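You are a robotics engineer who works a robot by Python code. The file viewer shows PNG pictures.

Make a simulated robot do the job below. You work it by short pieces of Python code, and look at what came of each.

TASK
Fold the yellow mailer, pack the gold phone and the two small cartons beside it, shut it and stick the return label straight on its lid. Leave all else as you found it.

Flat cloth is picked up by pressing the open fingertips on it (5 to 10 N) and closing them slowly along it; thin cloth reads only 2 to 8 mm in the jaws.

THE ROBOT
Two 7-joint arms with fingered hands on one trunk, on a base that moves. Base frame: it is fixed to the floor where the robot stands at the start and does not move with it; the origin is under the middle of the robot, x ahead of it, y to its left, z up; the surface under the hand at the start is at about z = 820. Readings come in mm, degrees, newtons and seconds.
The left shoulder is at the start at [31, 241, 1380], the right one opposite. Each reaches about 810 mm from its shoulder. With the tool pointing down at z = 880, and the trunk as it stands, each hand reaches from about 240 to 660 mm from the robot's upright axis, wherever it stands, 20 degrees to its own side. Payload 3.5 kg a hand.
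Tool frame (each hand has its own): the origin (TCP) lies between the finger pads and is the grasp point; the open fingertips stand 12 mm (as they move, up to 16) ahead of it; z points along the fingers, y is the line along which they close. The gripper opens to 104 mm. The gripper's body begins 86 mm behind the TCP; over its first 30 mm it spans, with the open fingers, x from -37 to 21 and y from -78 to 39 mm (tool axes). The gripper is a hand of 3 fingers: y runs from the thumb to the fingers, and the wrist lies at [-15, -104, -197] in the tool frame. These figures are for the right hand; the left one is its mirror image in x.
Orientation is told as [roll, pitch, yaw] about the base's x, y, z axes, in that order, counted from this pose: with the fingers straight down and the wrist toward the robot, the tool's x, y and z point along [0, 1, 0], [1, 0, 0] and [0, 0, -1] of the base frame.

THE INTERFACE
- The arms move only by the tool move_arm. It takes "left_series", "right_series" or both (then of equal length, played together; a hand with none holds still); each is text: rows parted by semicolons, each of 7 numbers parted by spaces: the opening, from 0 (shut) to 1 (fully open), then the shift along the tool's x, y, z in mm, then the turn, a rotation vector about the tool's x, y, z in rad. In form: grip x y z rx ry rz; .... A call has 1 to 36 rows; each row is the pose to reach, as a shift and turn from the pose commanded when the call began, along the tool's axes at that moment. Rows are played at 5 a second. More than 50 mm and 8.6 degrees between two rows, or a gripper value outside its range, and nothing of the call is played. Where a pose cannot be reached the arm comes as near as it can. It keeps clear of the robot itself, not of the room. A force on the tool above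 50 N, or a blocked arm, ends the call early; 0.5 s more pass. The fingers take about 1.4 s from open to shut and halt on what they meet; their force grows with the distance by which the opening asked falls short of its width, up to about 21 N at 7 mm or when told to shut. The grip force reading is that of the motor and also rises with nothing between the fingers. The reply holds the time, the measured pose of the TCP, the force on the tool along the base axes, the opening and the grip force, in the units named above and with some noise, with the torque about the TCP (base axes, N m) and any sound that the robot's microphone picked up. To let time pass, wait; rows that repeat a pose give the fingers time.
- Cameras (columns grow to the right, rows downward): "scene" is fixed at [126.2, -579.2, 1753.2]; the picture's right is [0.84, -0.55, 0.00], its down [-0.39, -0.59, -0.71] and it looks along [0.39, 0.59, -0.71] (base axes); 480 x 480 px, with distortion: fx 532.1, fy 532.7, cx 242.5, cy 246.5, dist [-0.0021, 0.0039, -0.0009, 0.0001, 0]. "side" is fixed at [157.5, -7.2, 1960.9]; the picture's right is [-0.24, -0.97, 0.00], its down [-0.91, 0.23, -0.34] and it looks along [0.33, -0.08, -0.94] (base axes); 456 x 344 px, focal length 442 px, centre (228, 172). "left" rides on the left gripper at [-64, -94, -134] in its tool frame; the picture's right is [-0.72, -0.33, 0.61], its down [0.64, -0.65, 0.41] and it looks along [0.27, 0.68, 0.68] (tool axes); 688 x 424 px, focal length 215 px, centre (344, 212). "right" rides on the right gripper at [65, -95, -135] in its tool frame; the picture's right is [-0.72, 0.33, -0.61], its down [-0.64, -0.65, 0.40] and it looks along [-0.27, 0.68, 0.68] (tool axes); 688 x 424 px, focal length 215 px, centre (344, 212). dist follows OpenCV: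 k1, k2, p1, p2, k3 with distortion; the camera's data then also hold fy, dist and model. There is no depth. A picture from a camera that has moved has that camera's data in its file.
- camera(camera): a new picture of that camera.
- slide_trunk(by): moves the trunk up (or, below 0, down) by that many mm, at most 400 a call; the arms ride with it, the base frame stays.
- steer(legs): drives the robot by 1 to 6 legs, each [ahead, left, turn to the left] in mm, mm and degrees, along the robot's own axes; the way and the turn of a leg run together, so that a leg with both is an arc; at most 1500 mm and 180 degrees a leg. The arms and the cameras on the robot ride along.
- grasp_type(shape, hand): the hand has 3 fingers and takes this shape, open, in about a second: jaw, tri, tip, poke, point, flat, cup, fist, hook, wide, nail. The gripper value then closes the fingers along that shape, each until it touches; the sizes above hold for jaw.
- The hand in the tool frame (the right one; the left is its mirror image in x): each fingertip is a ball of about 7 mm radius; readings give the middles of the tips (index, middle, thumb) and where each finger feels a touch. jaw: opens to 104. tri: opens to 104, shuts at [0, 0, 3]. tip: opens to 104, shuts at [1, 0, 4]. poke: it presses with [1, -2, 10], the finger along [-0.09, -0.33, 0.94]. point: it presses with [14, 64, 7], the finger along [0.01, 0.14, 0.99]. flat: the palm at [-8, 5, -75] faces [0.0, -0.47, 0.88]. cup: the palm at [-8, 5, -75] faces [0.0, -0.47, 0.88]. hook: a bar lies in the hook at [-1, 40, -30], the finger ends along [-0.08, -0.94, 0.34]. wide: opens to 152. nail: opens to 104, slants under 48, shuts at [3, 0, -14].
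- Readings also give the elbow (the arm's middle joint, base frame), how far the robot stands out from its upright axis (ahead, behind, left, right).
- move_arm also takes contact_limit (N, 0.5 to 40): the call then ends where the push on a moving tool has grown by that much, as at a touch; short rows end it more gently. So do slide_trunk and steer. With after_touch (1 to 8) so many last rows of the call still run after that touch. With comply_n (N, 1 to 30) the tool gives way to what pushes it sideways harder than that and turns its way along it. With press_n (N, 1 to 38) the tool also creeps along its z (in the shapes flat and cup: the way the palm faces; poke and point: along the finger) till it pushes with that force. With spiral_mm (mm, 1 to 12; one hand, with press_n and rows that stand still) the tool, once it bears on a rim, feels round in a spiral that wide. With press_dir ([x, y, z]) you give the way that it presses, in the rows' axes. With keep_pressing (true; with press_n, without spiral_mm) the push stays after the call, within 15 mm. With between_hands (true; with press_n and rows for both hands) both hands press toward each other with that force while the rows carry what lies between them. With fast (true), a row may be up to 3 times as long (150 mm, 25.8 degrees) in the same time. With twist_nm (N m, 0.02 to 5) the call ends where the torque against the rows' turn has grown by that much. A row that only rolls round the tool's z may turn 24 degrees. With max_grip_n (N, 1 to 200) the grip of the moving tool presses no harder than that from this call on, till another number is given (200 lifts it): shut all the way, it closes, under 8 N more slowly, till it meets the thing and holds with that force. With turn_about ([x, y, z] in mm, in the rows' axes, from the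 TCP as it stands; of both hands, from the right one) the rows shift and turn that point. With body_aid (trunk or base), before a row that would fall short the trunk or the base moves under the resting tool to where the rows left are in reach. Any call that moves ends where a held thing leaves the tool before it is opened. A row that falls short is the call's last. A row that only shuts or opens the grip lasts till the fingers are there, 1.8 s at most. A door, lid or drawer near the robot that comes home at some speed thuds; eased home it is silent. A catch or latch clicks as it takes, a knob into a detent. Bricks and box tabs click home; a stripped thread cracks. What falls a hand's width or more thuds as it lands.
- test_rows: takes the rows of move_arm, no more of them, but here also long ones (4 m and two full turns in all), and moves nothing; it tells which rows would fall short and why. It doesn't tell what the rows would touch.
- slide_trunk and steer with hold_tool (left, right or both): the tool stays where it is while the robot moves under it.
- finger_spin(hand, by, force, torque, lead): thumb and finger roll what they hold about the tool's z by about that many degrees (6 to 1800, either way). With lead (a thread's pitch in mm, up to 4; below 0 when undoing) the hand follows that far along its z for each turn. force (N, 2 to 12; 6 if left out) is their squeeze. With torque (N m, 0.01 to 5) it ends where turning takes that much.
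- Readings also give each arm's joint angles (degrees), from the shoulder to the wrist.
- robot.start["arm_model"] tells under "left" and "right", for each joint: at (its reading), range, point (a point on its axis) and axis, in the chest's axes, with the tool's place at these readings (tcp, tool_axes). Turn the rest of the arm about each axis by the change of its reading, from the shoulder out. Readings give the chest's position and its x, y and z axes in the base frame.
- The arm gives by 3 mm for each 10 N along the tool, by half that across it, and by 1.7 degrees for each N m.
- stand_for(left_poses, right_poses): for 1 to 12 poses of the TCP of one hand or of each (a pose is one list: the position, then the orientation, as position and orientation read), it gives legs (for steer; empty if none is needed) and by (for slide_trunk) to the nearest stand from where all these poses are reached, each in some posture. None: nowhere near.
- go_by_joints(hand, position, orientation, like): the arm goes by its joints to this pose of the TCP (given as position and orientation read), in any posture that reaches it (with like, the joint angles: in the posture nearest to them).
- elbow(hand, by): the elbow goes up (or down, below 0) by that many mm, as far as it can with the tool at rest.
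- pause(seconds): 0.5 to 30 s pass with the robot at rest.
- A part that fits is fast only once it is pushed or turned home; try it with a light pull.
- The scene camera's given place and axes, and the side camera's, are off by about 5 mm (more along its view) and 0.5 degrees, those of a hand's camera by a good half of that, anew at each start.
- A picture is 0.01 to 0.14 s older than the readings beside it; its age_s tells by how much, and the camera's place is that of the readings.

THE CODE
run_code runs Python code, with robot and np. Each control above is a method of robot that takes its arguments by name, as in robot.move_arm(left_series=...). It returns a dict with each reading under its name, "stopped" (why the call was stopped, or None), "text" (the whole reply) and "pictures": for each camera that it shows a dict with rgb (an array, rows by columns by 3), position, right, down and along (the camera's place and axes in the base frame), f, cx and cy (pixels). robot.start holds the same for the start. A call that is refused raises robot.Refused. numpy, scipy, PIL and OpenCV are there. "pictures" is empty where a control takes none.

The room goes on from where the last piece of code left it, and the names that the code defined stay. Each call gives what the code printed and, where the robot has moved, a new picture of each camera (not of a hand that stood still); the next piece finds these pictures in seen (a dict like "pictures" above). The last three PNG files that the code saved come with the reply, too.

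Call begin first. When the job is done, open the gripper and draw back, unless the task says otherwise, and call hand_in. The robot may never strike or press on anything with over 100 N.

Request:
begin()

```text
The code runs in /workdir/runs/start0.
time_s: 0.0
left_position: [536.0, 78.6, 1196.6]
left_orientation: [0.0, 0.0, 0.0]
left_contact_force: [-0.2, 0.3, -0.2]
left_ft_torque: [0.0, 0.01, 0.01]
left_opening: 103.5
left_finger_force: 0.0
left_shape: jaw
left_fingertips: [[-5.7, 57.8, 3.0], [10.6, 59.5, 3.9], [0.2, -59.1, 2.3]]
left_joint angles: [53.5, 4.1, -33.0, 97.4, 11.9, -107.4, 35.1]
left_elbow: [281.7, 244.6, 1210.9]
right_position: [359.7, -260.0, 1117.1]
right_orientation: [0.1, 0.0, 0.0]
right_contact_force: [-0.7, 0.4, 0.2]
right_ft_torque: [0.01, 0.0, 0.0]
right_opening: 103.3
right_finger_force: 0.1
right_shape: jaw
right_fingertips: [[6.1, 57.5, 2.8], [-10.8, 58.5, 4.2], [0.8, -59.1, 1.9]]
right_joint angles: [12.7, 51.7, -16.9, 143.7, 33.3, -94.5, 47.8]
right_elbow: [97.0, -468.8, 1196.4]
trunk travel left (down, up): [-475.0, 279.0]
robot x, y, heading: [-0.4, -2.1, -0.1]
stands out: [611.0, 240.0, 308.0, 546.0]
chest position: [11.5, -0.5, 1381.8]
chest axes: [[0.9995, 0.0, -0.0302], [0.0, 1.0, 0.0], [0.0302, 0.0, 0.9995]]
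at 0 s; pictures: scene, right, left, side
```

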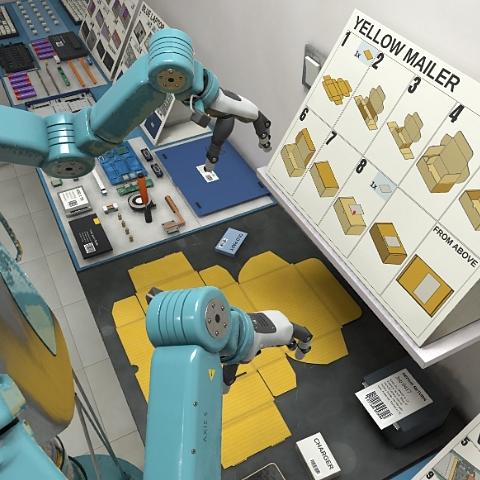

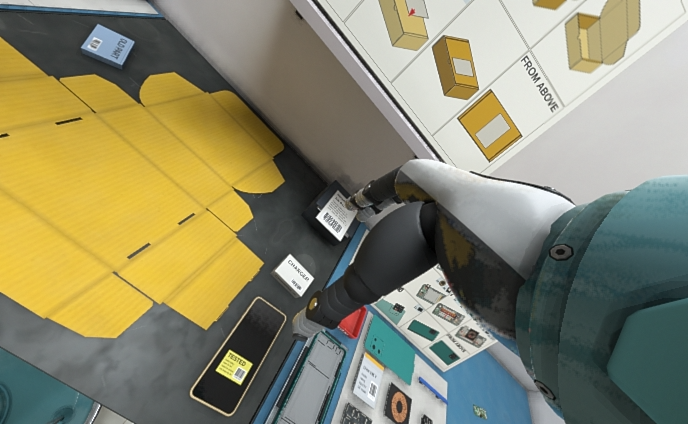

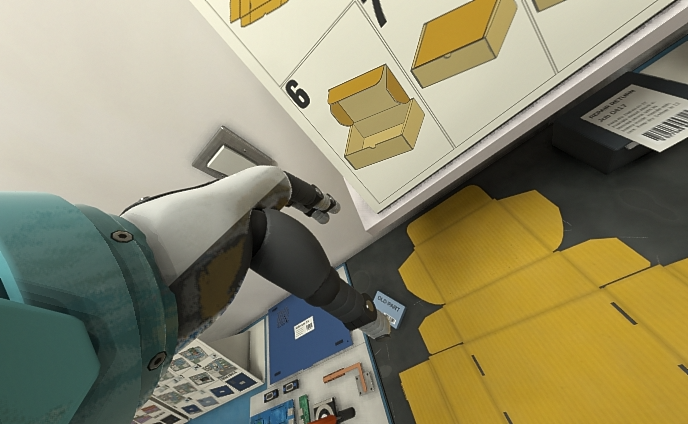

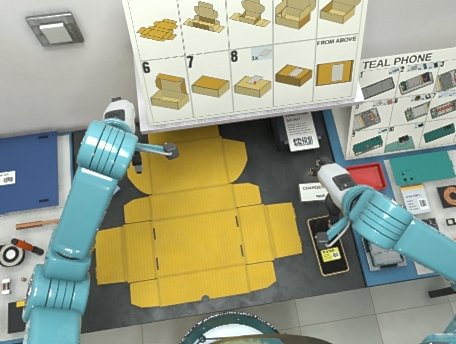

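```python
from PIL import Image
import cv2, json
st=robot.start
print(st.keys())
for k,v in st['pictures'].items():
    print(k,{a:(b if a!='rgb' else b.shape) for a,b in v.items()})
print(st['arm_model'])
def save(rgb,name,scale=1,crop=None):
    im=Image.fromarray(rgb)
    if crop: im=im.crop(crop)
    im=im.resize((int(im.width*scale),int(im.height*scale)),Image.BICUBIC)
    im.save(name)
save(st['pictures']['scene']['rgb'],'a.png',4,(250,0,480,350))
save(st['pictures']['side']['rgb'],'b.png',3)
save(st['pictures']['right']['rgb'],'c.png',2)
```

```text
dict_keys(['stopped', 'text', 'time_s', 'left_position', 'left_orientation', 'left_contact_force', 'left_ft_torque', 'left_opening', 'left_finger_force', 'left_shape', 'left_fingertips', 'left_joint angles', 'left_elbow', 'right_position', 'right_orientation', 'right_contact_force', 'right_ft_torque', 'right_opening', 'right_finger_force', 'right_shape', 'right_fingertips', 'right_joint angles', 'right_elbow', 'trunk travel left (down, up)', 'robot x, y, heading', 'stands out', 'chest position', 'chest axes', 'pictures', 'arm_model'])
scene {'position': array([ 126.2, -579.2, 1753.2]), 'right': array([ 0.8372, -0.5468,  0.    ]), 'down': array([-0.386 , -0.591 , -0.7083]), 'along': array([ 0.3873,  0.593 , -0.7059]), 'f': 532.1, 'cx': 242.5, 'cy': 246.5, 'fy': 532.7, 'dist': array([-0.0021,  0.0039, -0.0009,  0.0001,  0.    ]), 'model': 'radial', 'age_s': 0.087, 'rgb': (480, 480, 3)}
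right {'position': array([ 264.4, -194.5, 1250.5]), 'right': array([ 0.3274, -0.7189,  0.6132]), 'down': array([-0.6524, -0.6415, -0.4037]), 'along': array([ 0.6835, -0.2678, -0.679 ]), 'f': 214.7, 'cx': 344.0, 'cy': 212.0, 'age_s': 0.027, 'rgb': (424, 688, 3)}
left {'position': array([ 441.4,   14.2, 1330.1]), 'right': array([-0.3279, -0.7202, -0.6115]), 'down': array([-0.6524,  0.6407, -0.4049]), 'along': array([ 0.6834,  0.2662, -0.6799]), 'f': 214.7, 'cx': 344.0, 'cy': 212.0, 'age_s': 0.04, 'rgb': (424, 688, 3)}
side {'position': array([ 157.5,   -7.2, 1960.9]), 'right': array([-0.2427, -0.9701,  0.    ]), 'down': array([-0.9107,  0.2279, -0.3446]), 'along': array([ 0.3343, -0.0836, -0.9387]), 'f': 442.0, 'cx': 228.0, 'cy': 172.0, 'age_s': 0.074, 'rgb': (344, 456, 3)}
{'left': {'at': [53.45, 4.08, -33.0, 97.45, 11.87, -107.37, 35.07], 'range': [[-66.0, 170.0], [-23.0, 147.0], [-147.0, 147.0], [2.0, 144.0], [-164.0, 164.0], [-115.0, 115.0], [-172.0, 172.0]], 'point': [[20.0, 173.5, 0.0], [20.0, 240.5, 0.0], [92.5, 247.0, -53.7], [276.9, 246.4, -160.4], [339.3, 197.6, -110.6], [419.3, 93.8, 26.1], [453.7, 93.8, -16.7]], 'axis': [[0.0, -1.0, 0.0], [0.5955, 0.0, 0.8034], [-0.8014, -0.0711, 0.5939], [-0.2764, -0.8366, -0.473], [-0.4222, 0.5478, -0.7222], [-0.448, -0.8187, -0.3592], [-0.6261, 0.0005, 0.7798]], 'slides': [False, False, False, False, False, False, False], 'tcp': [529.7, 78.6, -167.8], 'tool_axes': [[-0.0001, 1.0, -0.0007], [0.9995, 0.0001, 0.0307], [0.0307, -0.0007, -0.9995]]}, 'right': {'at': [12.72, 51.66, -16.89, 143.67, 33.3, -94.53, 47.78], 'range': [[-66.0, 170.0], [-23.0, 147.0], [-147.0, 147.0], [2.0, 144.0], [-164.0, 164.0], [-115.0, 115.0], [-172.0, 172.0]], 'point': [[20.0, -173.5, 0.0], [20.0, -240.5, 0.0], [32.4, -311.5, -54.7], [89.4, -471.9, -182.8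], [156.6, -415.3, -150.6], [246.1, -275.4, -59.6], [280.5, -275.4, -102.5]], 'axis': [[0.0, -1.0, 0.0], [-0.9755, 0.0, -0.2201], [0.1365, -0.7844, -0.6051], [0.1182, -0.5935, 0.7961], [0.4726, 0.7387, 0.4805], [0.5783, -0.6715, 0.4634], [0.6256, 0.0004, -0.7802]], 'slides': [False, False, False, False, False, False, False], 'tcp': [356.4, -260.3, -253.6], 'tool_axes': [[-0.0008, 1.0, -0.0001], [0.9995, 0.0008, 0.0301], [0.0301, -0.0001, -0.9995]]}}
at 0 s; pictures: a.png, b.png, c.png
```

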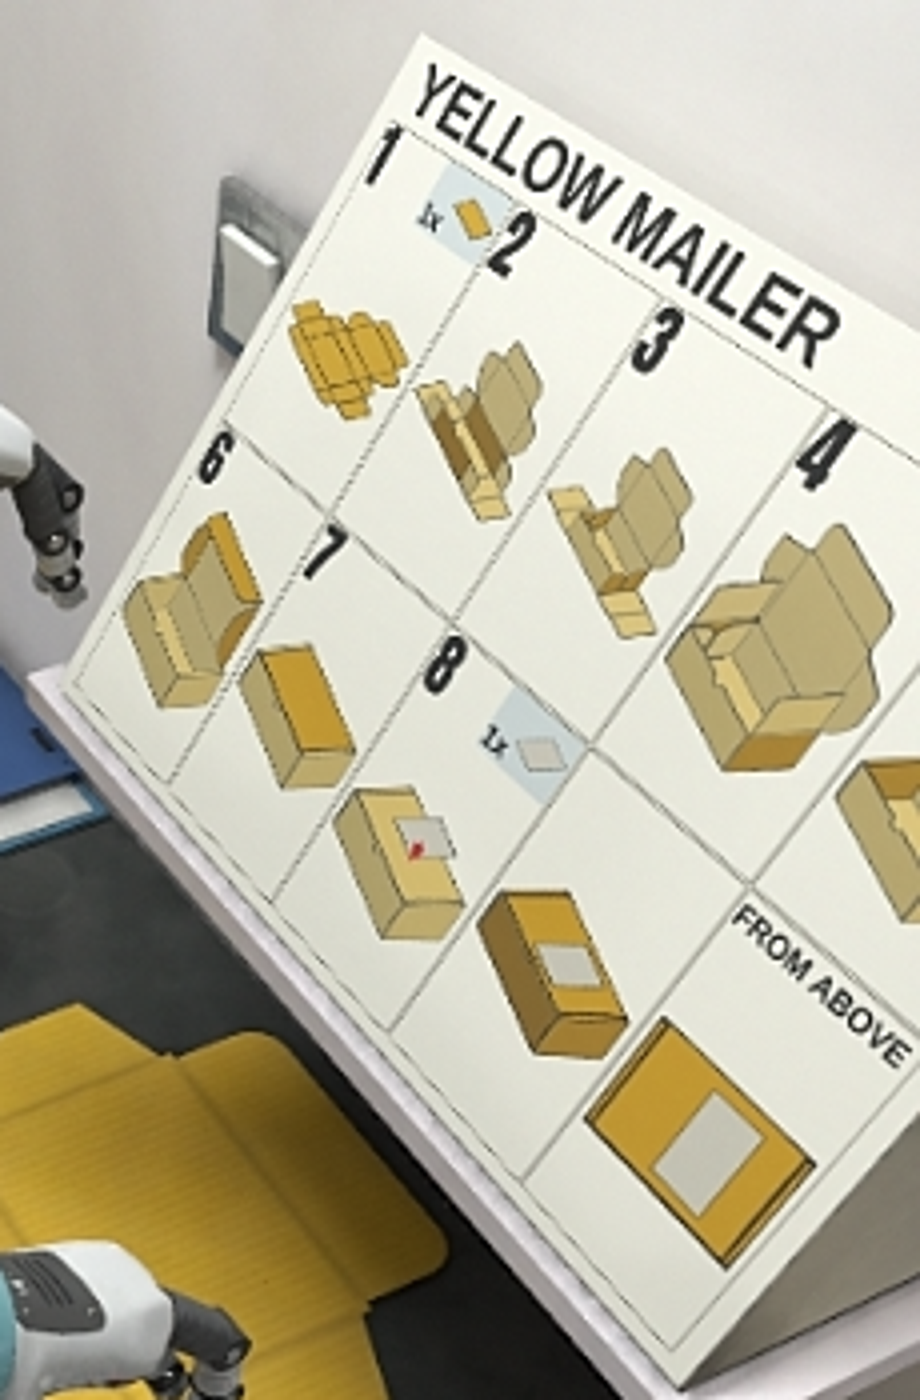

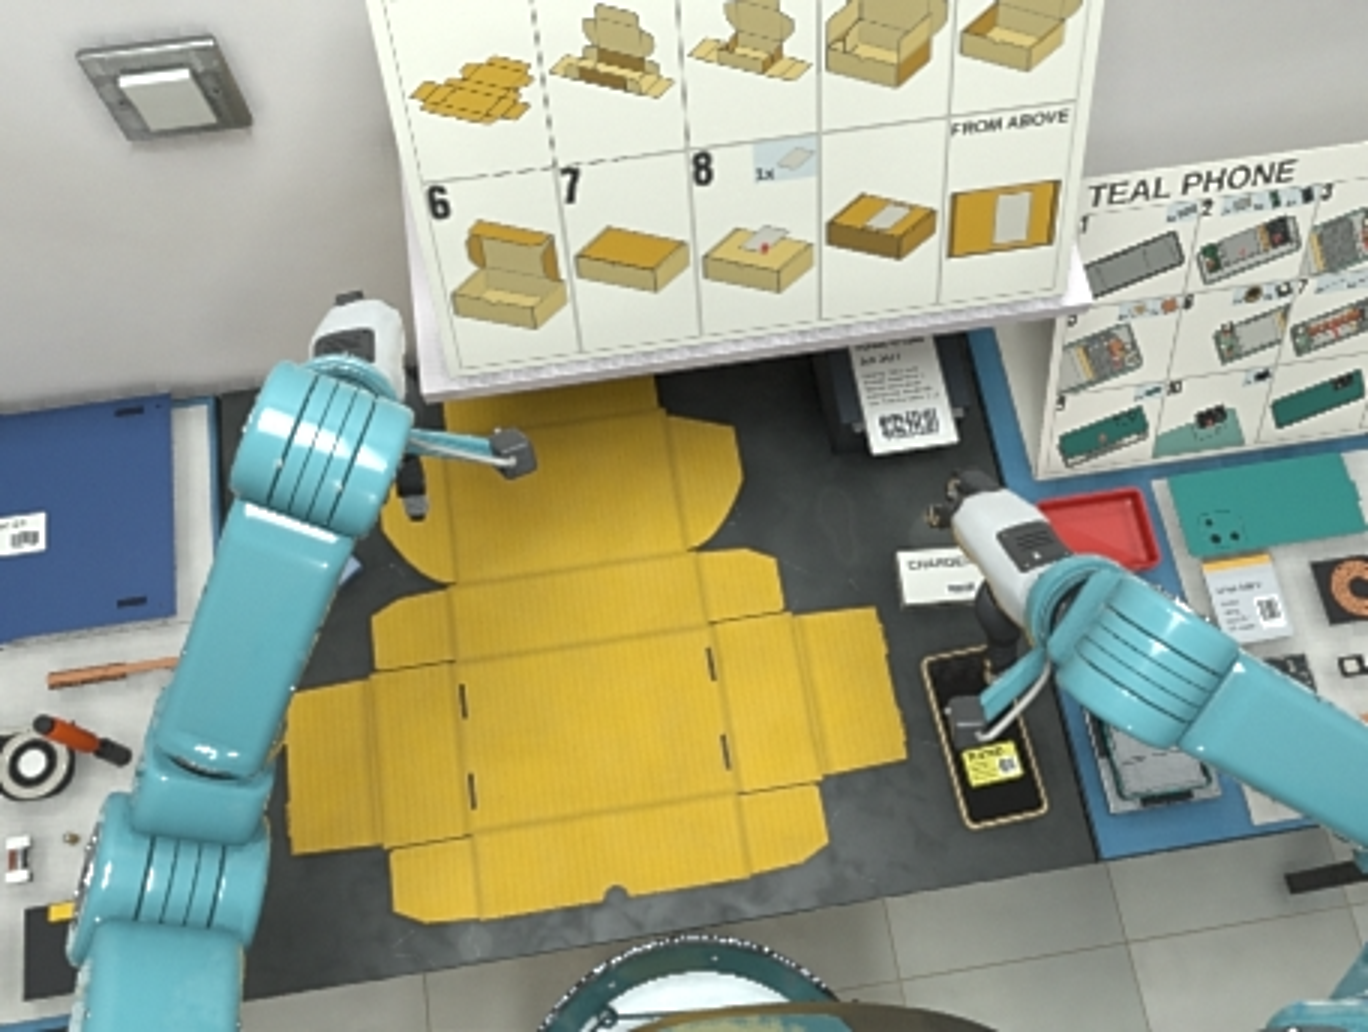

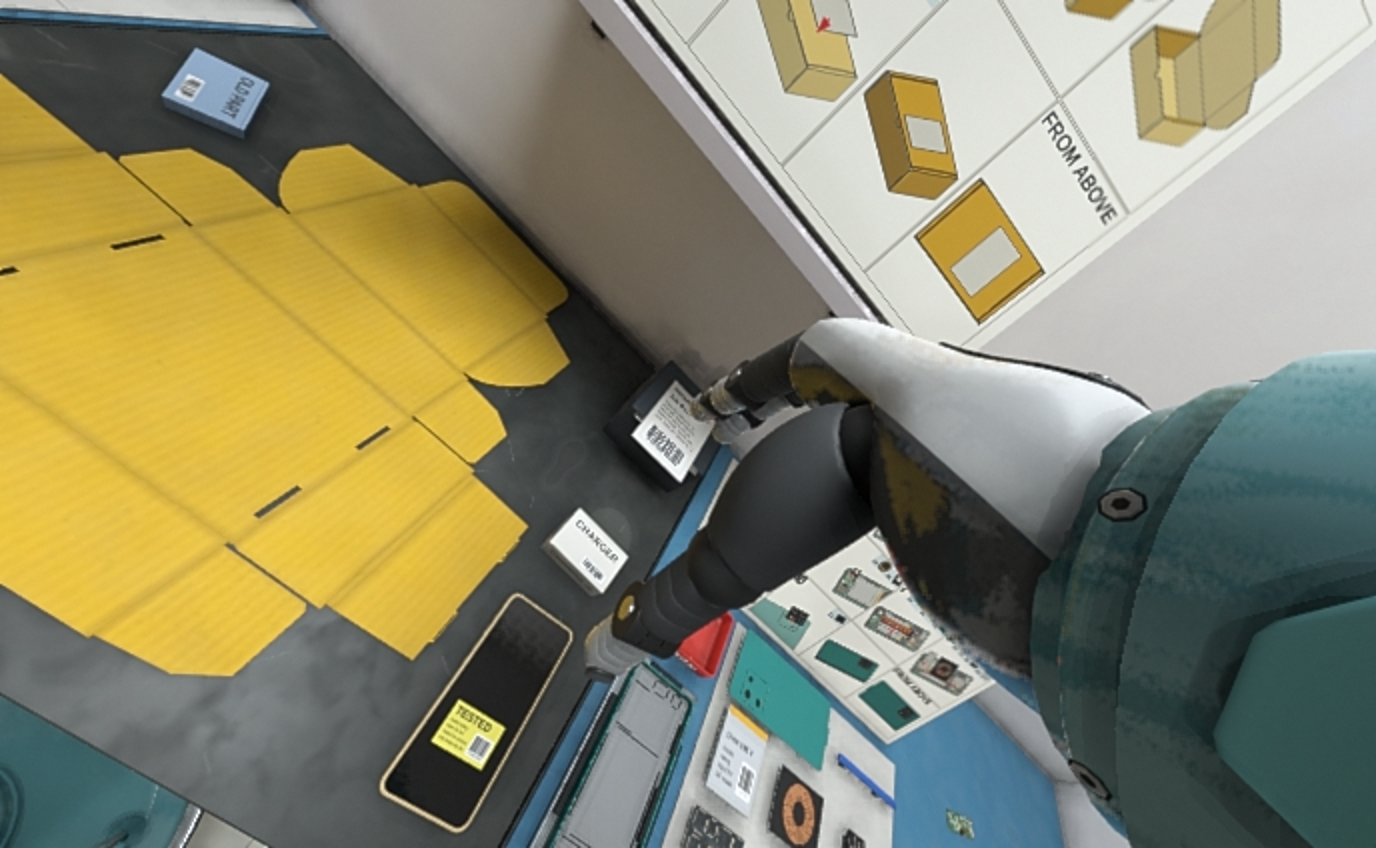

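```python
from scipy.spatial.transform import Rotation as Rot, Slerp
import time
np.set_printoptions(precision=1,suppress=True,linewidth=150)
R0=np.array([[0,1,0],[1,0,0],[0,0,-1.]]).T
def rpy2R(o): return Rot.from_euler('xyz',o,degrees=True).as_matrix()@R0
def R2rpy(R): return Rot.from_matrix(R@R0.T).as_euler('xyz',degrees=True)
def proj(c,P):
    P=np.asarray(P,float); d=P-c['position']
    x=d@c['right'];y=d@c['down'];z=d@c['along']
    xn=x/z;yn=y/z
    if 'dist' in c:
        k1,k2,p1,p2,k3=c['dist'];r2=xn*xn+yn*yn;k=1+k1*r2+k2*r2*r2+k3*r2**3
        xn,yn=xn*k+2*p1*xn*yn+p2*(r2+2*xn*xn), yn*k+p1*(r2+2*yn*yn)+2*p2*xn*yn
    u=c['f']*xn+c['cx'];v=c.get('fy',c['f'])*yn+c['cy']
    u=np.where(z>0,u,-1e4)
    return np.stack([u,v],-1)
def ray(c,u,v):
    xn=(u-c['cx'])/c['f'];yn=(v-c['cy'])/c.get('fy',c['f'])
    d=c['along']+xn*c['right']+yn*c['down'];return d/np.linalg.norm(d)
def bp(c,u,v,z=820):
    d=ray(c,u,v);t=(z-c['position'][2])/d[2];return c['position']+t*d
def tri(obs):
    A=np.zeros((3,3));b=np.zeros(3)
    for c,u,v in obs:
        d=ray(c,u,v);M=np.eye(3)-np.outer(d,d);A+=M;b+=M@c['position']
    P=np.linalg.solve(A,b)
    return P,[float(np.linalg.norm(np.cross(P-c['position'],ray(c,u,v)))) for c,u,v in obs]
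def top(c,name,z=820,xr=(200,800),yr=(-450,350),s=1.6,grid=50):
    xs=np.arange(xr[1],xr[0],-1/s);ys=np.arange(yr[1],yr[0],-1/s)
    X,Y=np.meshgrid(xs,ys,indexing='ij')
    uv=proj(c,np.stack([X,Y,np.full_like(X,z)],-1)).astype(np.float32)
    im=cv2.remap(c['rgb'],uv[...,0]-0.5,uv[...,1]-0.5,cv2.INTER_CUBIC)
    im=np.ascontiguousarray(im)
    if grid:
        ov=im.copy()
        for x in range(int(np.ceil(xr[0]/grid))*grid,xr[1]+1,grid):
            r=int(round((xr[1]-x)*s));cv2.line(ov,(0,r),(im.shape[1],r),(0,255,255),1);cv2.putText(im,str(x),(2,r-2),0,0.45,(255,0,0),1);cv2.putText(ov,str(x),(2,r-2),0,0.45,(255,0,0),1)
        for y in range(int(np.ceil(yr[0]/grid))*grid,yr[1]+1,grid):
            q=int(round((yr[1]-y)*s));cv2.line(ov,(q,0),(q,im.shape[0]),(0,255,255),1);cv2.putText(im,str(y),(q+2,12),0,0.45,(255,0,0),1);cv2.putText(ov,str(y),(q+2,12),0,0.45,(255,0,0),1)
        im=cv2.addWeighted(im,0.7,ov,0.3,0)
    if name: Image.fromarray(im).save(name)
    return im
P0=st['pictures']
top(P0['side'],'a.png');top(P0['right'],'b.png');top(P0['left'],'c.png')
```

```text
at 0 s; pictures: a.png, b.png, c.png
```

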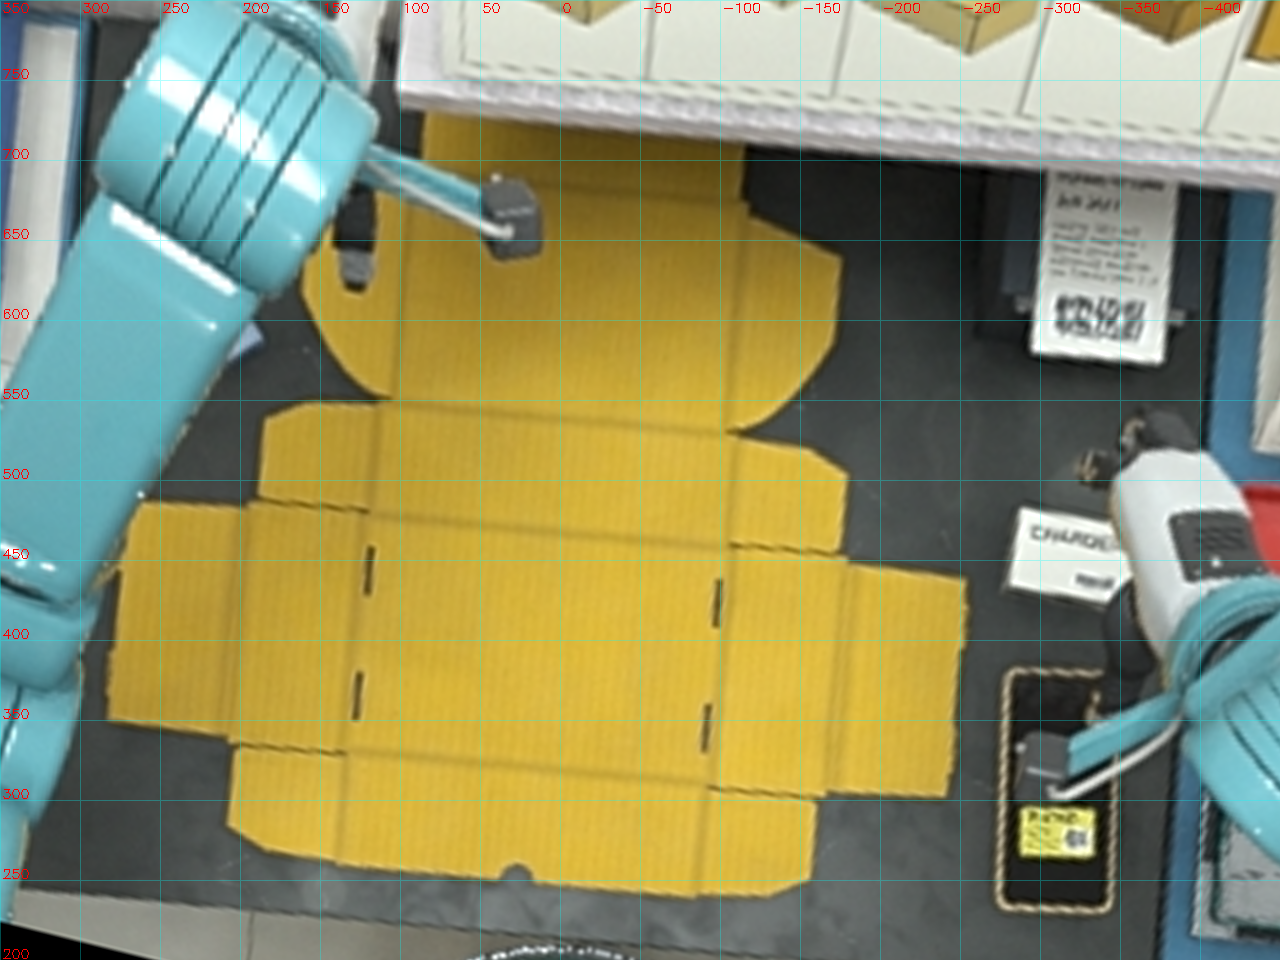

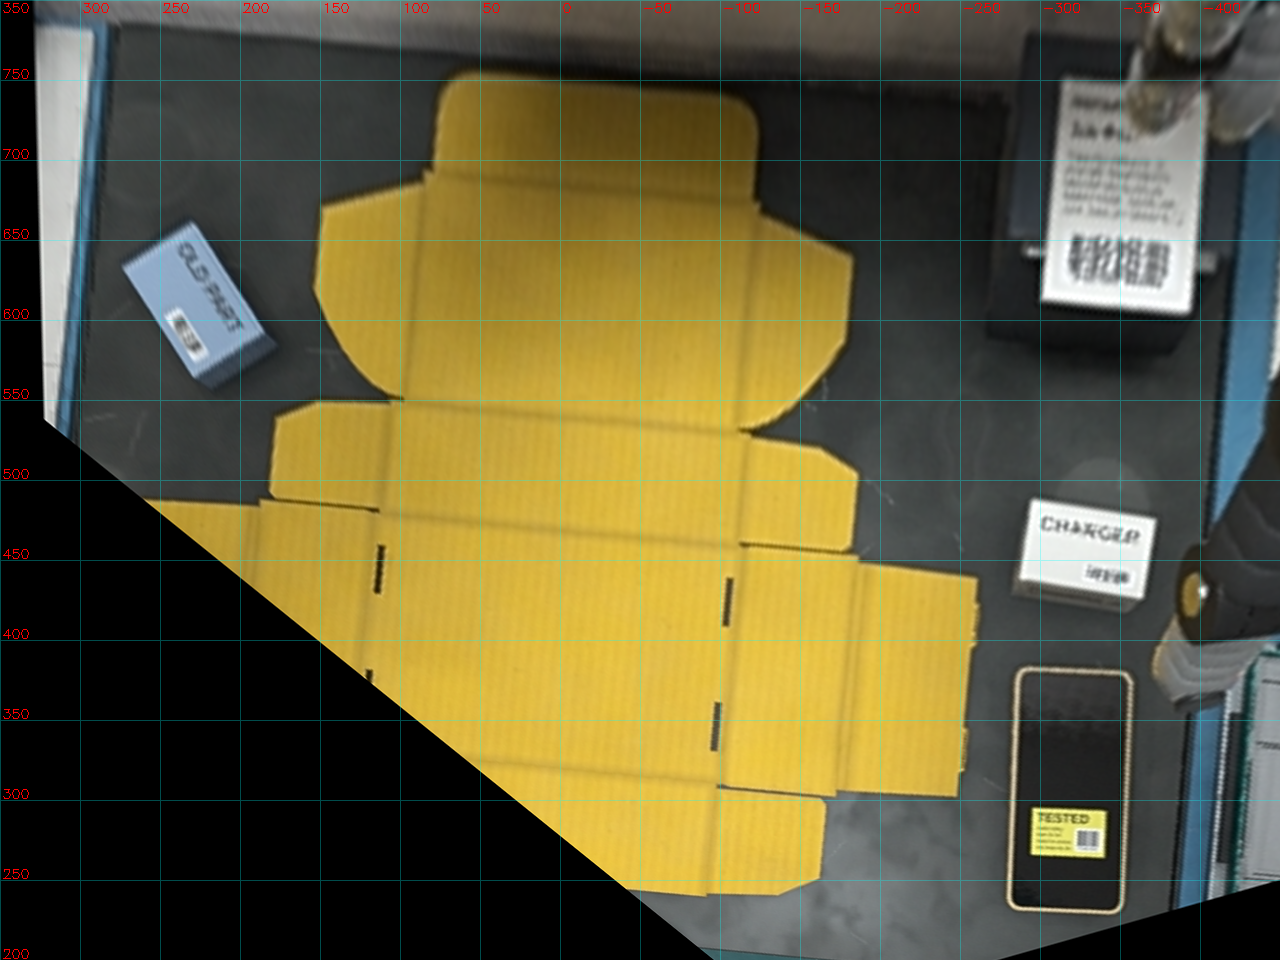

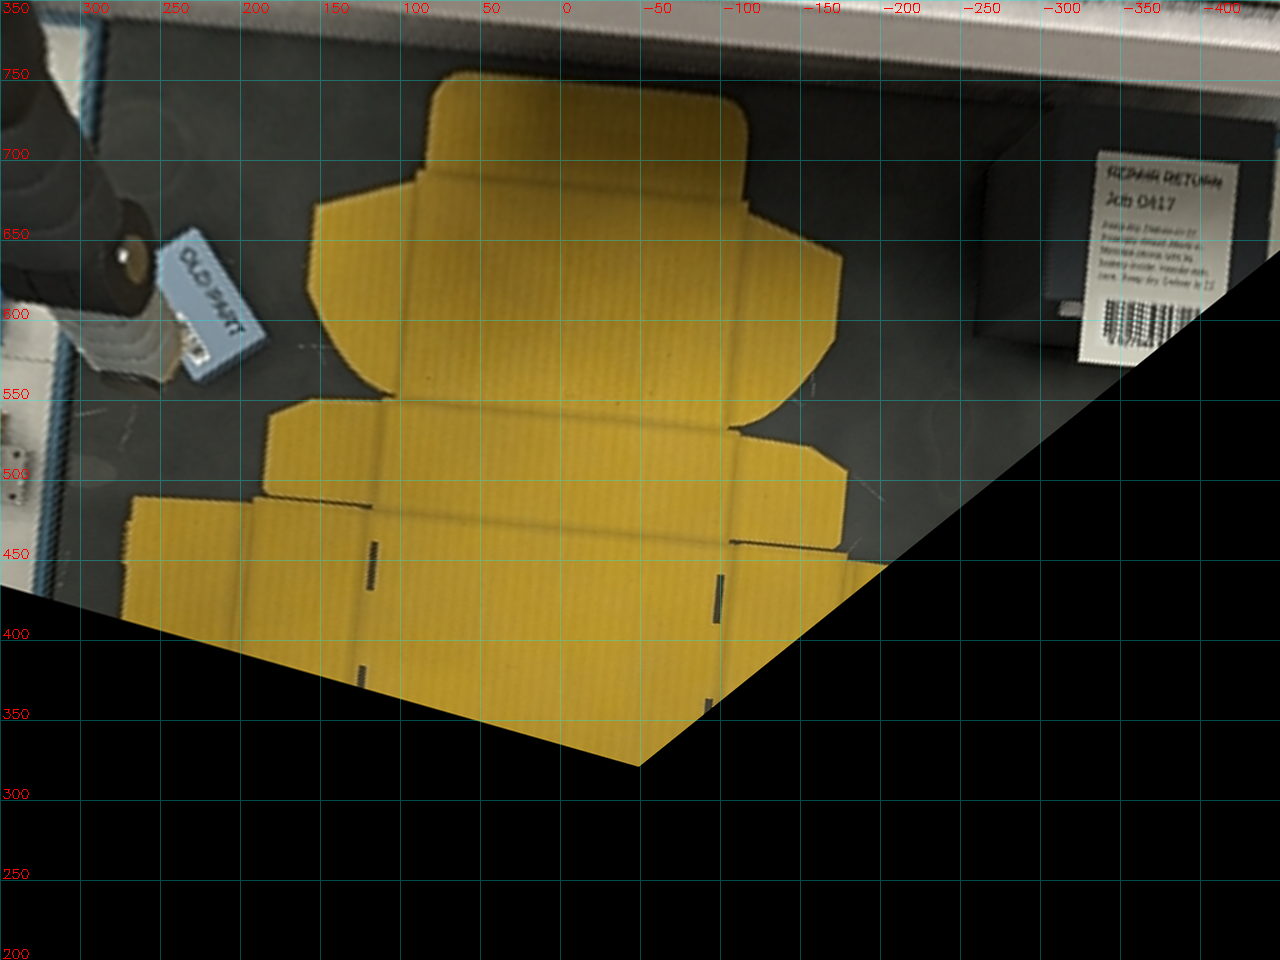

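```python
S={'last':st}
CMD={h:(np.array(st[h+'_position'],float),rpy2R(st[h+'_orientation'])) for h in('left','right')}
GRIP={'left':1.0,'right':1.0}
def upd(r):
    S['last']=r
    return r
def pose(h):
    r=S['last'];return np.array(r[h+'_position'],float),rpy2R(r[h+'_orientation'])
def show(r=None,hands=('left','right')):
    r=r or S['last']
    print('t',r['time_s'],'stopped',r['stopped'])
    for h in hands:
        if h+'_position' in r:
            print(' ',h,r[h+'_position'],r[h+'_orientation'],'F',r[h+'_contact_force'],'op',r[h+'_opening'],'gf',r[h+'_finger_force'])
save(P0['scene']['rgb'],'a.png',2.5)
save(P0['left']['rgb'],'b.png',2)
# shelf corner
print(tri([(P0['side'],423/3,395/3),(P0['left'],366,231),(P0['scene'],257.5,170)]))
print(tri([(P0['side'],1092/3,305/3),(P0['scene'],421,368)]))
print(st['text'])
```

```text
(array([ 574.3,   68.6, 1159.8]), [5.41428383210913, 2.7018200109962254, 8.097357533657602])
(array([ 527. , -389.3, 1153.7]), [0.07438449040513419, 0.07438449040513484])
time_s: 0.0
left_position: [536.0, 78.6, 1196.6]
left_orientation: [0.0, 0.0, 0.0]
left_contact_force: [-0.2, 0.3, -0.2]
left_ft_torque: [0.0, 0.01, 0.01]
left_opening: 103.5
left_finger_force: 0.0
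left_shape: jaw
left_fingertips: [[-5.7, 57.8, 3.0], [10.6, 59.5, 3.9], [0.2, -59.1, 2.3]]
left_joint angles: [53.5, 4.1, -33.0, 97.4, 11.9, -107.4, 35.1]
left_elbow: [281.7, 244.6, 1210.9]
right_position: [359.7, -260.0, 1117.1]
right_orientation: [0.1, 0.0, 0.0]
right_contact_force: [-0.7, 0.4, 0.2]
right_ft_torque: [0.01, 0.0, 0.0]
right_opening: 103.3
right_finger_force: 0.1
right_shape: jaw
right_fingertips: [[6.1, 57.5, 2.8], [-10.8, 58.5, 4.2], [0.8, -59.1, 1.9]]
right_joint angles: [12.7, 51.7, -16.9, 143.7, 33.3, -94.5, 47.8]
right_elbow: [97.0, -468.8, 1196.4]
trunk travel left (down, up): [-475.0, 279.0]
robot x, y, heading: [-0.4, -2.1, -0.1]
stands out: [611.0, 240.0, 308.0, 546.0]
chest position: [11.5, -0.5, 1381.8]
chest axes: [[0.9995, 0.0, -0.0302], [0.0, 1.0, 0.0], [0.0302, 0.0, 0.9995]]
at 0 s; pictures: a.png, b.png
```

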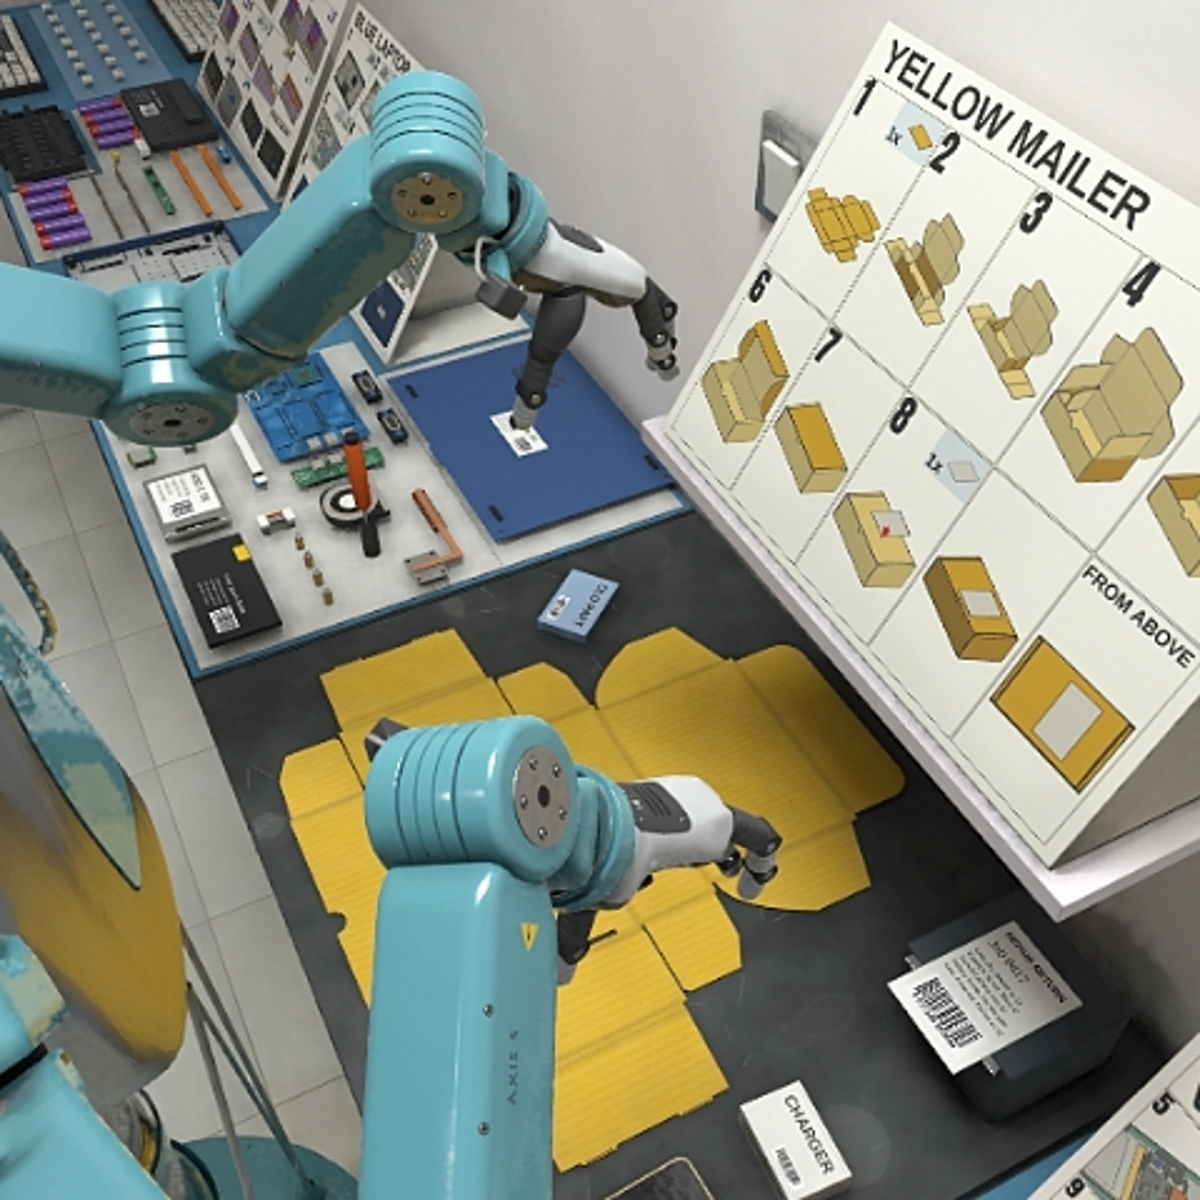

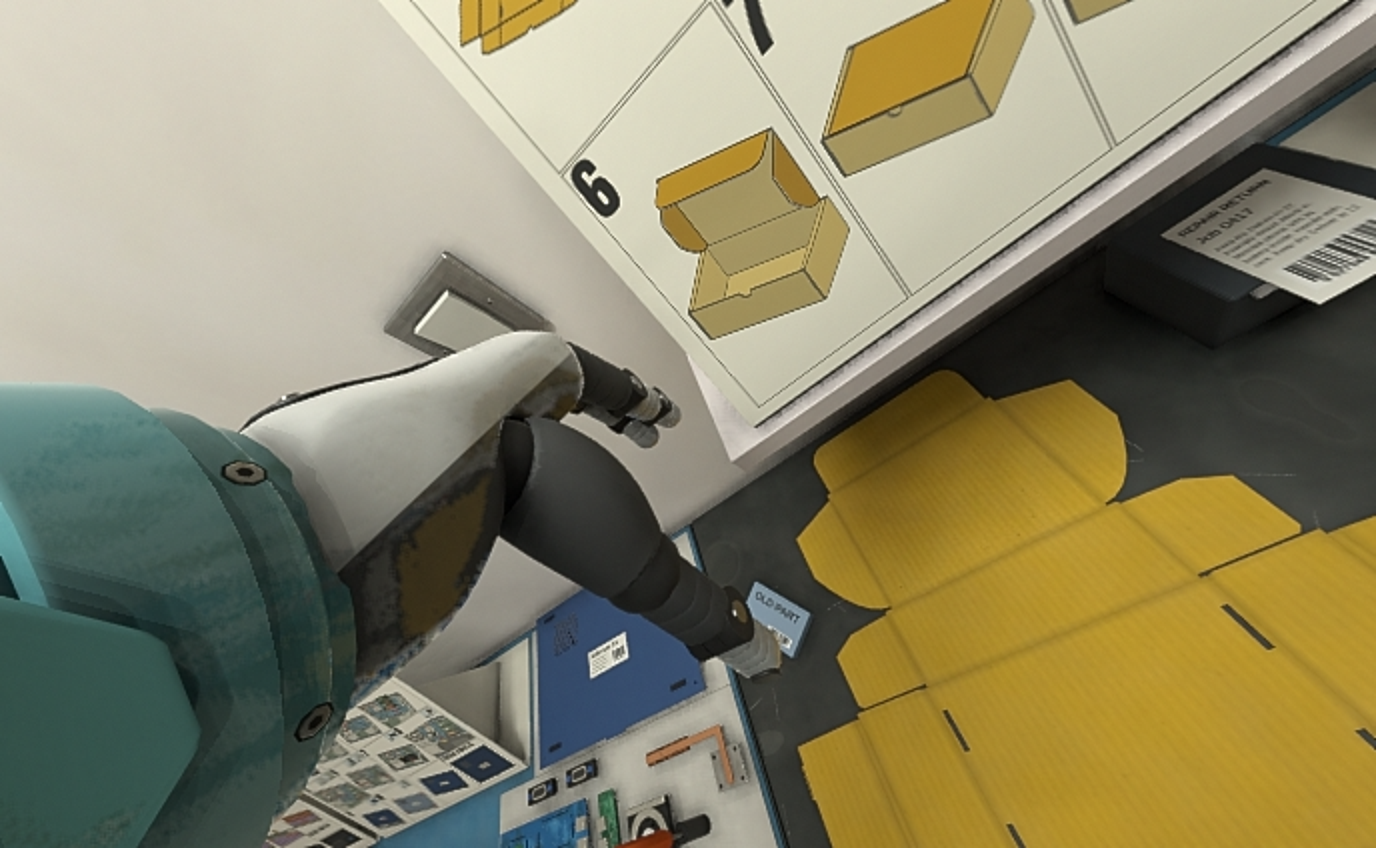

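```python
def rel(h,p,R):
    p0,Rc=CMD[h]
    return Rc.T@(np.asarray(p,float)-p0), Rot.from_matrix(Rc.T@R).as_rotvec()
def interp(a,b,n):
    (p0,Ra,g0),(p1,Rb,g1)=a,b
    rv=Rot.from_matrix(Ra.T@Rb).as_rotvec()
    return [(p0+(p1-p0)*t,Ra@Rot.from_rotvec(rv*t).as_matrix(),g0+(g1-g0)*t) for t in np.arange(1,n+1)/n]
def nsteps(a,b,mm,deg):
    d=np.linalg.norm(a[0]-b[0]);an=np.degrees(np.linalg.norm(Rot.from_matrix(a[1].T@b[1]).as_rotvec()))
    return max(1,int(np.ceil(max(d/mm,an/deg)-1e-6)))
def fill(h,wps):
    out=[];p,R=CMD[h];g=GRIP[h]
    for w in wps:
        if not isinstance(w,tuple): w=(w,)
        if w[0] is not None: p=np.array(w[0],float)
        if len(w)>1 and w[1] is not None:
            R=np.array(w[1],float)
            if R.ndim==1: R=rpy2R(R)
        if len(w)>2 and w[2] is not None: g=w[2]
        out.append((p,R,g))
    return out
def plan(L,Rr,mm,deg):
    W={}
    if L: W['left']=fill('left',L)
    if Rr: W['right']=fill('right',Rr)
    n=max(len(w) for w in W.values())
    for h in W: W[h]=[(CMD[h][0],CMD[h][1],GRIP[h])]+W[h]+[W[h][-1]]*(n-len(W[h]))
    rows={h:[] for h in W}
    for i in range(n):
        k=max(nsteps(W[h][i],W[h][i+1],mm,deg) for h in W)
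        for h in W: rows[h]+=interp(W[h][i],W[h][i+1],k)
    return rows
def series(h,rows):
    s=[]
    for p,R,g in rows:
        d,rv=rel(h,p,R);s.append('%.4f %.2f %.2f %.2f %.5f %.5f %.5f'%(min(1,max(0,g)),*d,*rv))
    return '; '.join(s)
def sync(h=None):
    for hh in ([h] if h else ['left','right']): CMD[hh]=pose(hh)
def go(L=None,R=None,mm=30,deg=7,hold=0,quiet=False,**kw):
    rows=plan(L,R,mm,deg)
    for h in rows: rows[h]+=[rows[h][-1]]*hold
    n=len(next(iter(rows.values())))
    for i in range(0,n,36):
        args={h+'_series':series(h,rows[h][i:i+36]) for h in rows}
        r=upd(robot.move_arm(**args,**kw))
        for h in rows:
            e=rows[h][i:i+36][-1]
            pm,Rm=pose(h)
            if r['stopped'] or 'press_n' in kw or 'comply_n' in kw: CMD[h]=(pm,Rm)
            else:
                CMD[h]=(e[0],e[1])
                err=np.linalg.norm(pm-e[0]);ea=np.degrees(np.linalg.norm(Rot.from_matrix(Rm.T@e[1]).as_rotvec()))
                if err>3 or ea>2: print('  !!',h,'off by',round(err,1),'mm',round(ea,1),'deg',pm-e[0])
            GRIP[h]=e[2]
        if r['stopped']: break
    ex=[l for l in r['text'].split('\n') if not any(l.startswith(k) for k in('time_s','left_','right_','trunk travel','robot x','stands out','chest'))]
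    if not quiet: show(r,list(rows))
    if ex and not quiet: print('  >>',ex)
    return r
def test(L=None,R=None,mm=45,deg=8):
    rows=plan(L,R,1e4,170)
    r=robot.test_rows(**{h+'_series':series(h,rows[h]) for h in rows})
    print(r['text']);return r
def cam(n): return robot.camera(camera=n)['pictures'][n]
r=go(L=[([400,90,1230],[0,0,0]),([390,-20,1330],[0,-35,-15])],R=[([330,-330,1120],[0,0,0])])
print(r['text'])
```

```text
!! left off by 202.8 mm 37.9 deg [ 119.6  102.4 -127.8]
  !! right off by 68.7 mm 0.1 deg [27.3 62.9 -3.4]
t 0.8 stopped None
  left [509.6, 82.4, 1202.2] [0.0, -0.1, 0.0] F [0.4, -0.3, 0.0] op 103.5 gf 0.1
  right [357.3, -267.1, 1116.6] [0.1, 0.0, 0.0] F [-0.8, -0.4, 0.3] op 103.3 gf 0.1
  >> ['right hand out of reach, approached as far as the arm can: row 1 (row 1: joint 4 at its end (1 is at the shoulder); short by 8.0 mm and 0.0 degrees)', "left joints allow a turn about the tool's z of: [140.0, -10.0]", "right joints allow a turn about the tool's z of: [0.0, -240.0]"]
time_s: 0.8
left_position: [509.6, 82.4, 1202.2]
left_orientation: [0.0, -0.1, 0.0]
left_contact_force: [0.4, -0.3, 0.0]
left_ft_torque: [-0.01, 0.01, 0.05]
left_opening: 103.5
left_finger_force: 0.1
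left_shape: jaw
left_fingertips: [[-5.7, 57.8, 3.0], [10.6, 59.5, 3.9], [0.2, -59.1, 2.3]]
left_joint angles: [53.8, 8.2, -36.7, 104.8, 16.5, -111.3, 40.8]
left_elbow: [284.7, 267.8, 1212.4]
right_position: [357.3, -267.1, 1116.6]
right_orientation: [0.1, 0.0, 0.0]
right_contact_force: [-0.8, -0.4, 0.3]
right_ft_torque: [0.0, -0.01, 0.01]
right_opening: 103.3
right_finger_force: 0.1
right_shape: jaw
right_fingertips: [[6.1, 57.5, 2.8], [-10.8, 58.5, 4.2], [0.8, -59.1, 1.9]]
right_joint angles: [10.8, 53.2, -14.8, 143.9, 34.5, -93.1, 47.6]
right_elbow: [87.3, -478.1, 1201.2]
right hand out of reach, approached as far as the arm can: row 1 (row 1: joint 4 at its end (1 is at the shoulder); short by 8.0 mm and 0.0 degrees)
left joints allow a turn about the tool's z of: [140.0, -10.0]
right joints allow a turn about the tool's z of: [0.0, -240.0]
trunk travel left (down, up): [-475.0, 279.0]
robot x, y, heading: [-0.4, -2.1, -0.1]
stands out: [585.0, 240.0, 330.0, 553.0]
chest position: [11.6, -0.5, 1380.4]
chest axes: [[0.9995, 0.0, -0.0307], [0.0, 1.0, 0.0], [0.0307, 0.0, 0.9995]]
at 1 s; pictures: scene, right, left, side
```

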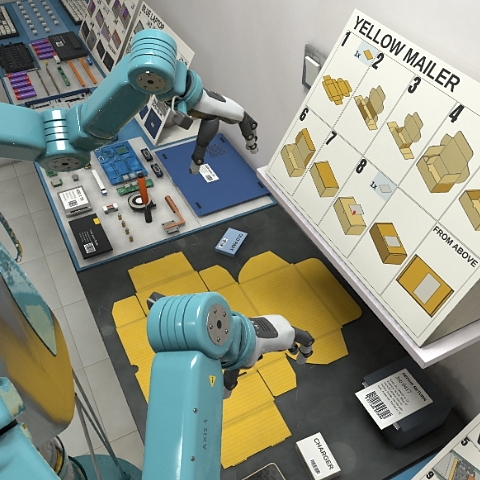

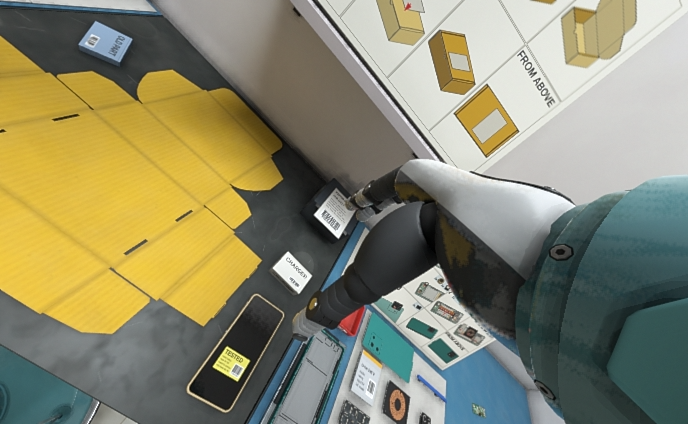

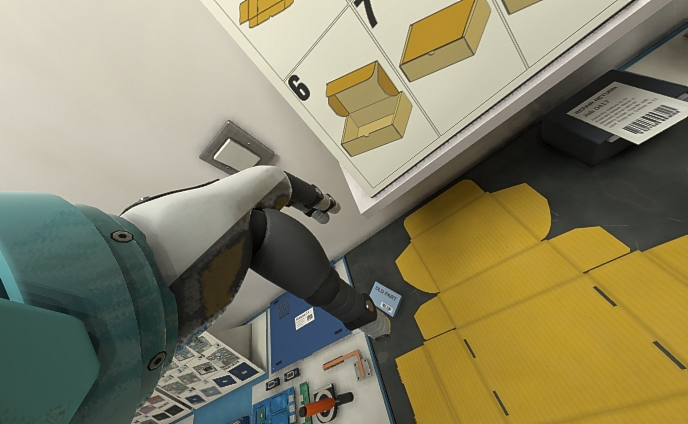

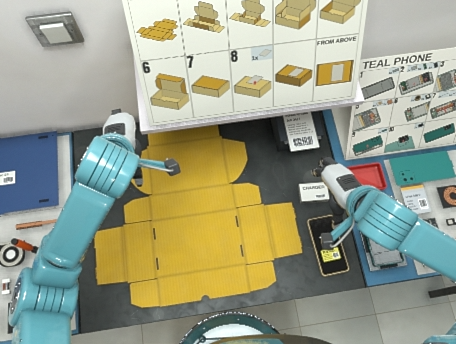

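```python
AM=st['arm_model']
def chest(r=None):
    r=r or S['last'];return np.array(r['chest position'],float),np.array(r['chest axes'],float).T
def rod(a,t):
    K=np.array([[0,-a[2],a[1]],[a[2],0,-a[0]],[-a[1],a[0],0]]);return np.eye(3)+np.sin(t)*K+(1-np.cos(t))*K@K
AMn={h:dict(at=np.array(AM[h]['at']),lo=np.array(AM[h]['range'])[:,0],hi=np.array(AM[h]['range'])[:,1],pt=np.array(AM[h]['point']),ax=np.array([np.array(a)/np.linalg.norm(a) for a in AM[h]['axis']]),tcp=np.array(AM[h]['tcp']),Rt=np.array(AM[h]['tool_axes']).T) for h in AM if h in('left','right')}
def fk(h,q,ch=None):
    m=AMn[h];cp,cR=ch or chest()
    R=cR.copy();t=cp.copy();pts=[];axs=[]
    for i in range(7):
        pts.append(R@m['pt'][i]+t);axs.append(R@m['ax'][i])
        Ri=rod(m['ax'][i],np.radians(q[i]-m['at'][i]))
        t=t+R@(m['pt'][i]-Ri@m['pt'][i]);R=R@Ri
    return R@m['tcp']+t,R@m['Rt'],np.array(pts),np.array(axs)
def ik(h,p,R,q0=None,ch=None,iters=150,marg=2):
    m=AMn[h];q=np.array(q0 if q0 is not None else S['last'][h+'_joint angles'],float)
    lo=m['lo']+marg;hi=m['hi']-marg
    for it in range(iters):
        pp,RR,pts,axs=fk(h,q,ch)
        e=np.r_[(p-pp)/200,Rot.from_matrix(R@RR.T).as_rotvec()]
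        if np.linalg.norm(e)<1e-3: break
        J=np.vstack([np.cross(axs,pp-pts).T/200,axs.T])
        if np.linalg.norm(e)>0.3: e=e*0.3/np.linalg.norm(e)
        W=np.ones(7)
        for k in range(3):
            Jw=J*W;dq=W*(Jw.T@np.linalg.solve(Jw@Jw.T+1e-3*np.eye(6),e))
            bad=((q<=lo+1e-6)&(dq<0))|((q>=hi-1e-6)&(dq>0))
            if not bad.any():break
            W[bad]=0
        q=np.clip(q+np.degrees(dq),lo,hi)
    pp,RR,pts,axs=fk(h,q,ch)
    return q,np.linalg.norm(p-pp),np.degrees(np.linalg.norm(Rot.from_matrix(R@RR.T).as_rotvec())),pts
for h in('left','right'):
    p,R,pts,_=fk(h,S['last'][h+'_joint angles']);print(p,R2rpy(R),pts[3],pts[5],S['last'][h+'_elbow'],(pts[5]-p)@R,(pts[6]-p)@R, _[6]@R)
_go_old=go
def go(L=None,R=None,mm=30,deg=7,hold=0,quiet=False,**kw):
    rows=plan(L,R,mm,deg)
    for h in rows: rows[h]+=[rows[h][-1]]*hold
    n=len(next(iter(rows.values())))
    for i in range(0,n,36):
        args={h+'_series':series(h,rows[h][i:i+36]) for h in rows}
        r=upd(robot.move_arm(**args,**kw))
        short='out of reach' in r['text'] or 'short by' in r['text']
        r['short']=short
        for h in rows:
            e=rows[h][i:i+36][-1]
            pm,Rm=pose(h)
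            if r['stopped'] or short or 'press_n' in kw or 'comply_n' in kw: CMD[h]=(pm,Rm)
            else:
                CMD[h]=(e[0],e[1])
                err=np.linalg.norm(pm-e[0]);ea=np.degrees(np.linalg.norm(Rot.from_matrix(Rm.T@e[1]).as_rotvec()))
                if err>3 or ea>2: print('  !!',h,'off by',round(err,1),'mm',round(ea,1),'deg',pm-e[0])
            GRIP[h]=e[2]
        if r['stopped'] or short: break
    ex=[l for l in r['text'].split('\n') if 'joints allow' not in l and not any(l.startswith(k) for k in('time_s','left_','right_','trunk travel','robot x','stands out','chest'))]
    if not quiet or r['stopped'] or short:
        show(r,list(rows))
        if ex: print('  >>',ex)
    return r
sync()
test(L=[([450,90,1230],[0,0,0]),([420,0,1300],[0,-35,-15])])
```

```text
[ 509.2   81.  1202.6] [-0.  -0.2 -0. ] [ 283.   266.1 1212.9] [ 404.2   96.3 1399.5] [284.7, 267.8, 1212.4] [  15.1 -104.4 -197.2] [  15.1  -71.3 -153.4] [ 0.  -0.6 -0.8]
[ 357.6 -267.5 1116.2] [0.1 0.1 0. ] [  88.3 -478.1 1200. ] [ 253.5 -282.9 1313.6] [87.3, -478.1, 1201.2] [ -15.  -104.4 -197.2] [ -15.1  -71.3 -153.3] [-0.   0.6  0.8]
every row is in reach
left fingertips at the last pose, as now bent (base frame): [[465.0, -20.0, 1332.0], [470.0, -4.0, 1332.0], [373.0, 11.0, 1266.0]]
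at 1 s; pictures: scene, side
```

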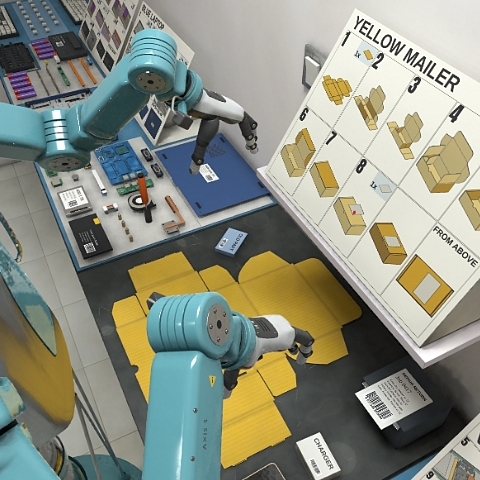

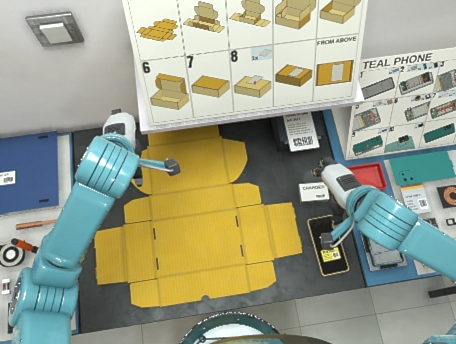

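```python
r=go(L=[([450,90,1230],[0,0,0]),([420,0,1300],[0,-35,-15])])
cb=r['pictures']['left']
# board plane from triangulation
sc=P0['scene'];sd=P0['side']
A,_=tri([(sd,452/3,378/3),(sc,665/2.5,427/2.5),(P0['left'],758/2,427/2)]);print(A,_)
B,_=tri([(sd,1065/3,297/3),(sc,1052/2.5,868/2.5)]);print(B,_)
save(cb['rgb'],'a.png',2)
```

```text
!! left off by 3.2 mm 0.3 deg [-1.4 -1.9  2.1]
t 3.0 stopped None
  left [418.6, -1.9, 1302.1] [-0.2, -34.8, -14.9] F [0.1, 0.2, 0.2] op 103.9 gf 0.1
Traceback (most recent call last):
  File "code6", line 3, in <module>
    cb=r['pictures']['left']
       ~~~~~~~~~~~~~^^^^^^^^
KeyError: 'left'
at 3 s; pictures: scene, left, side
```

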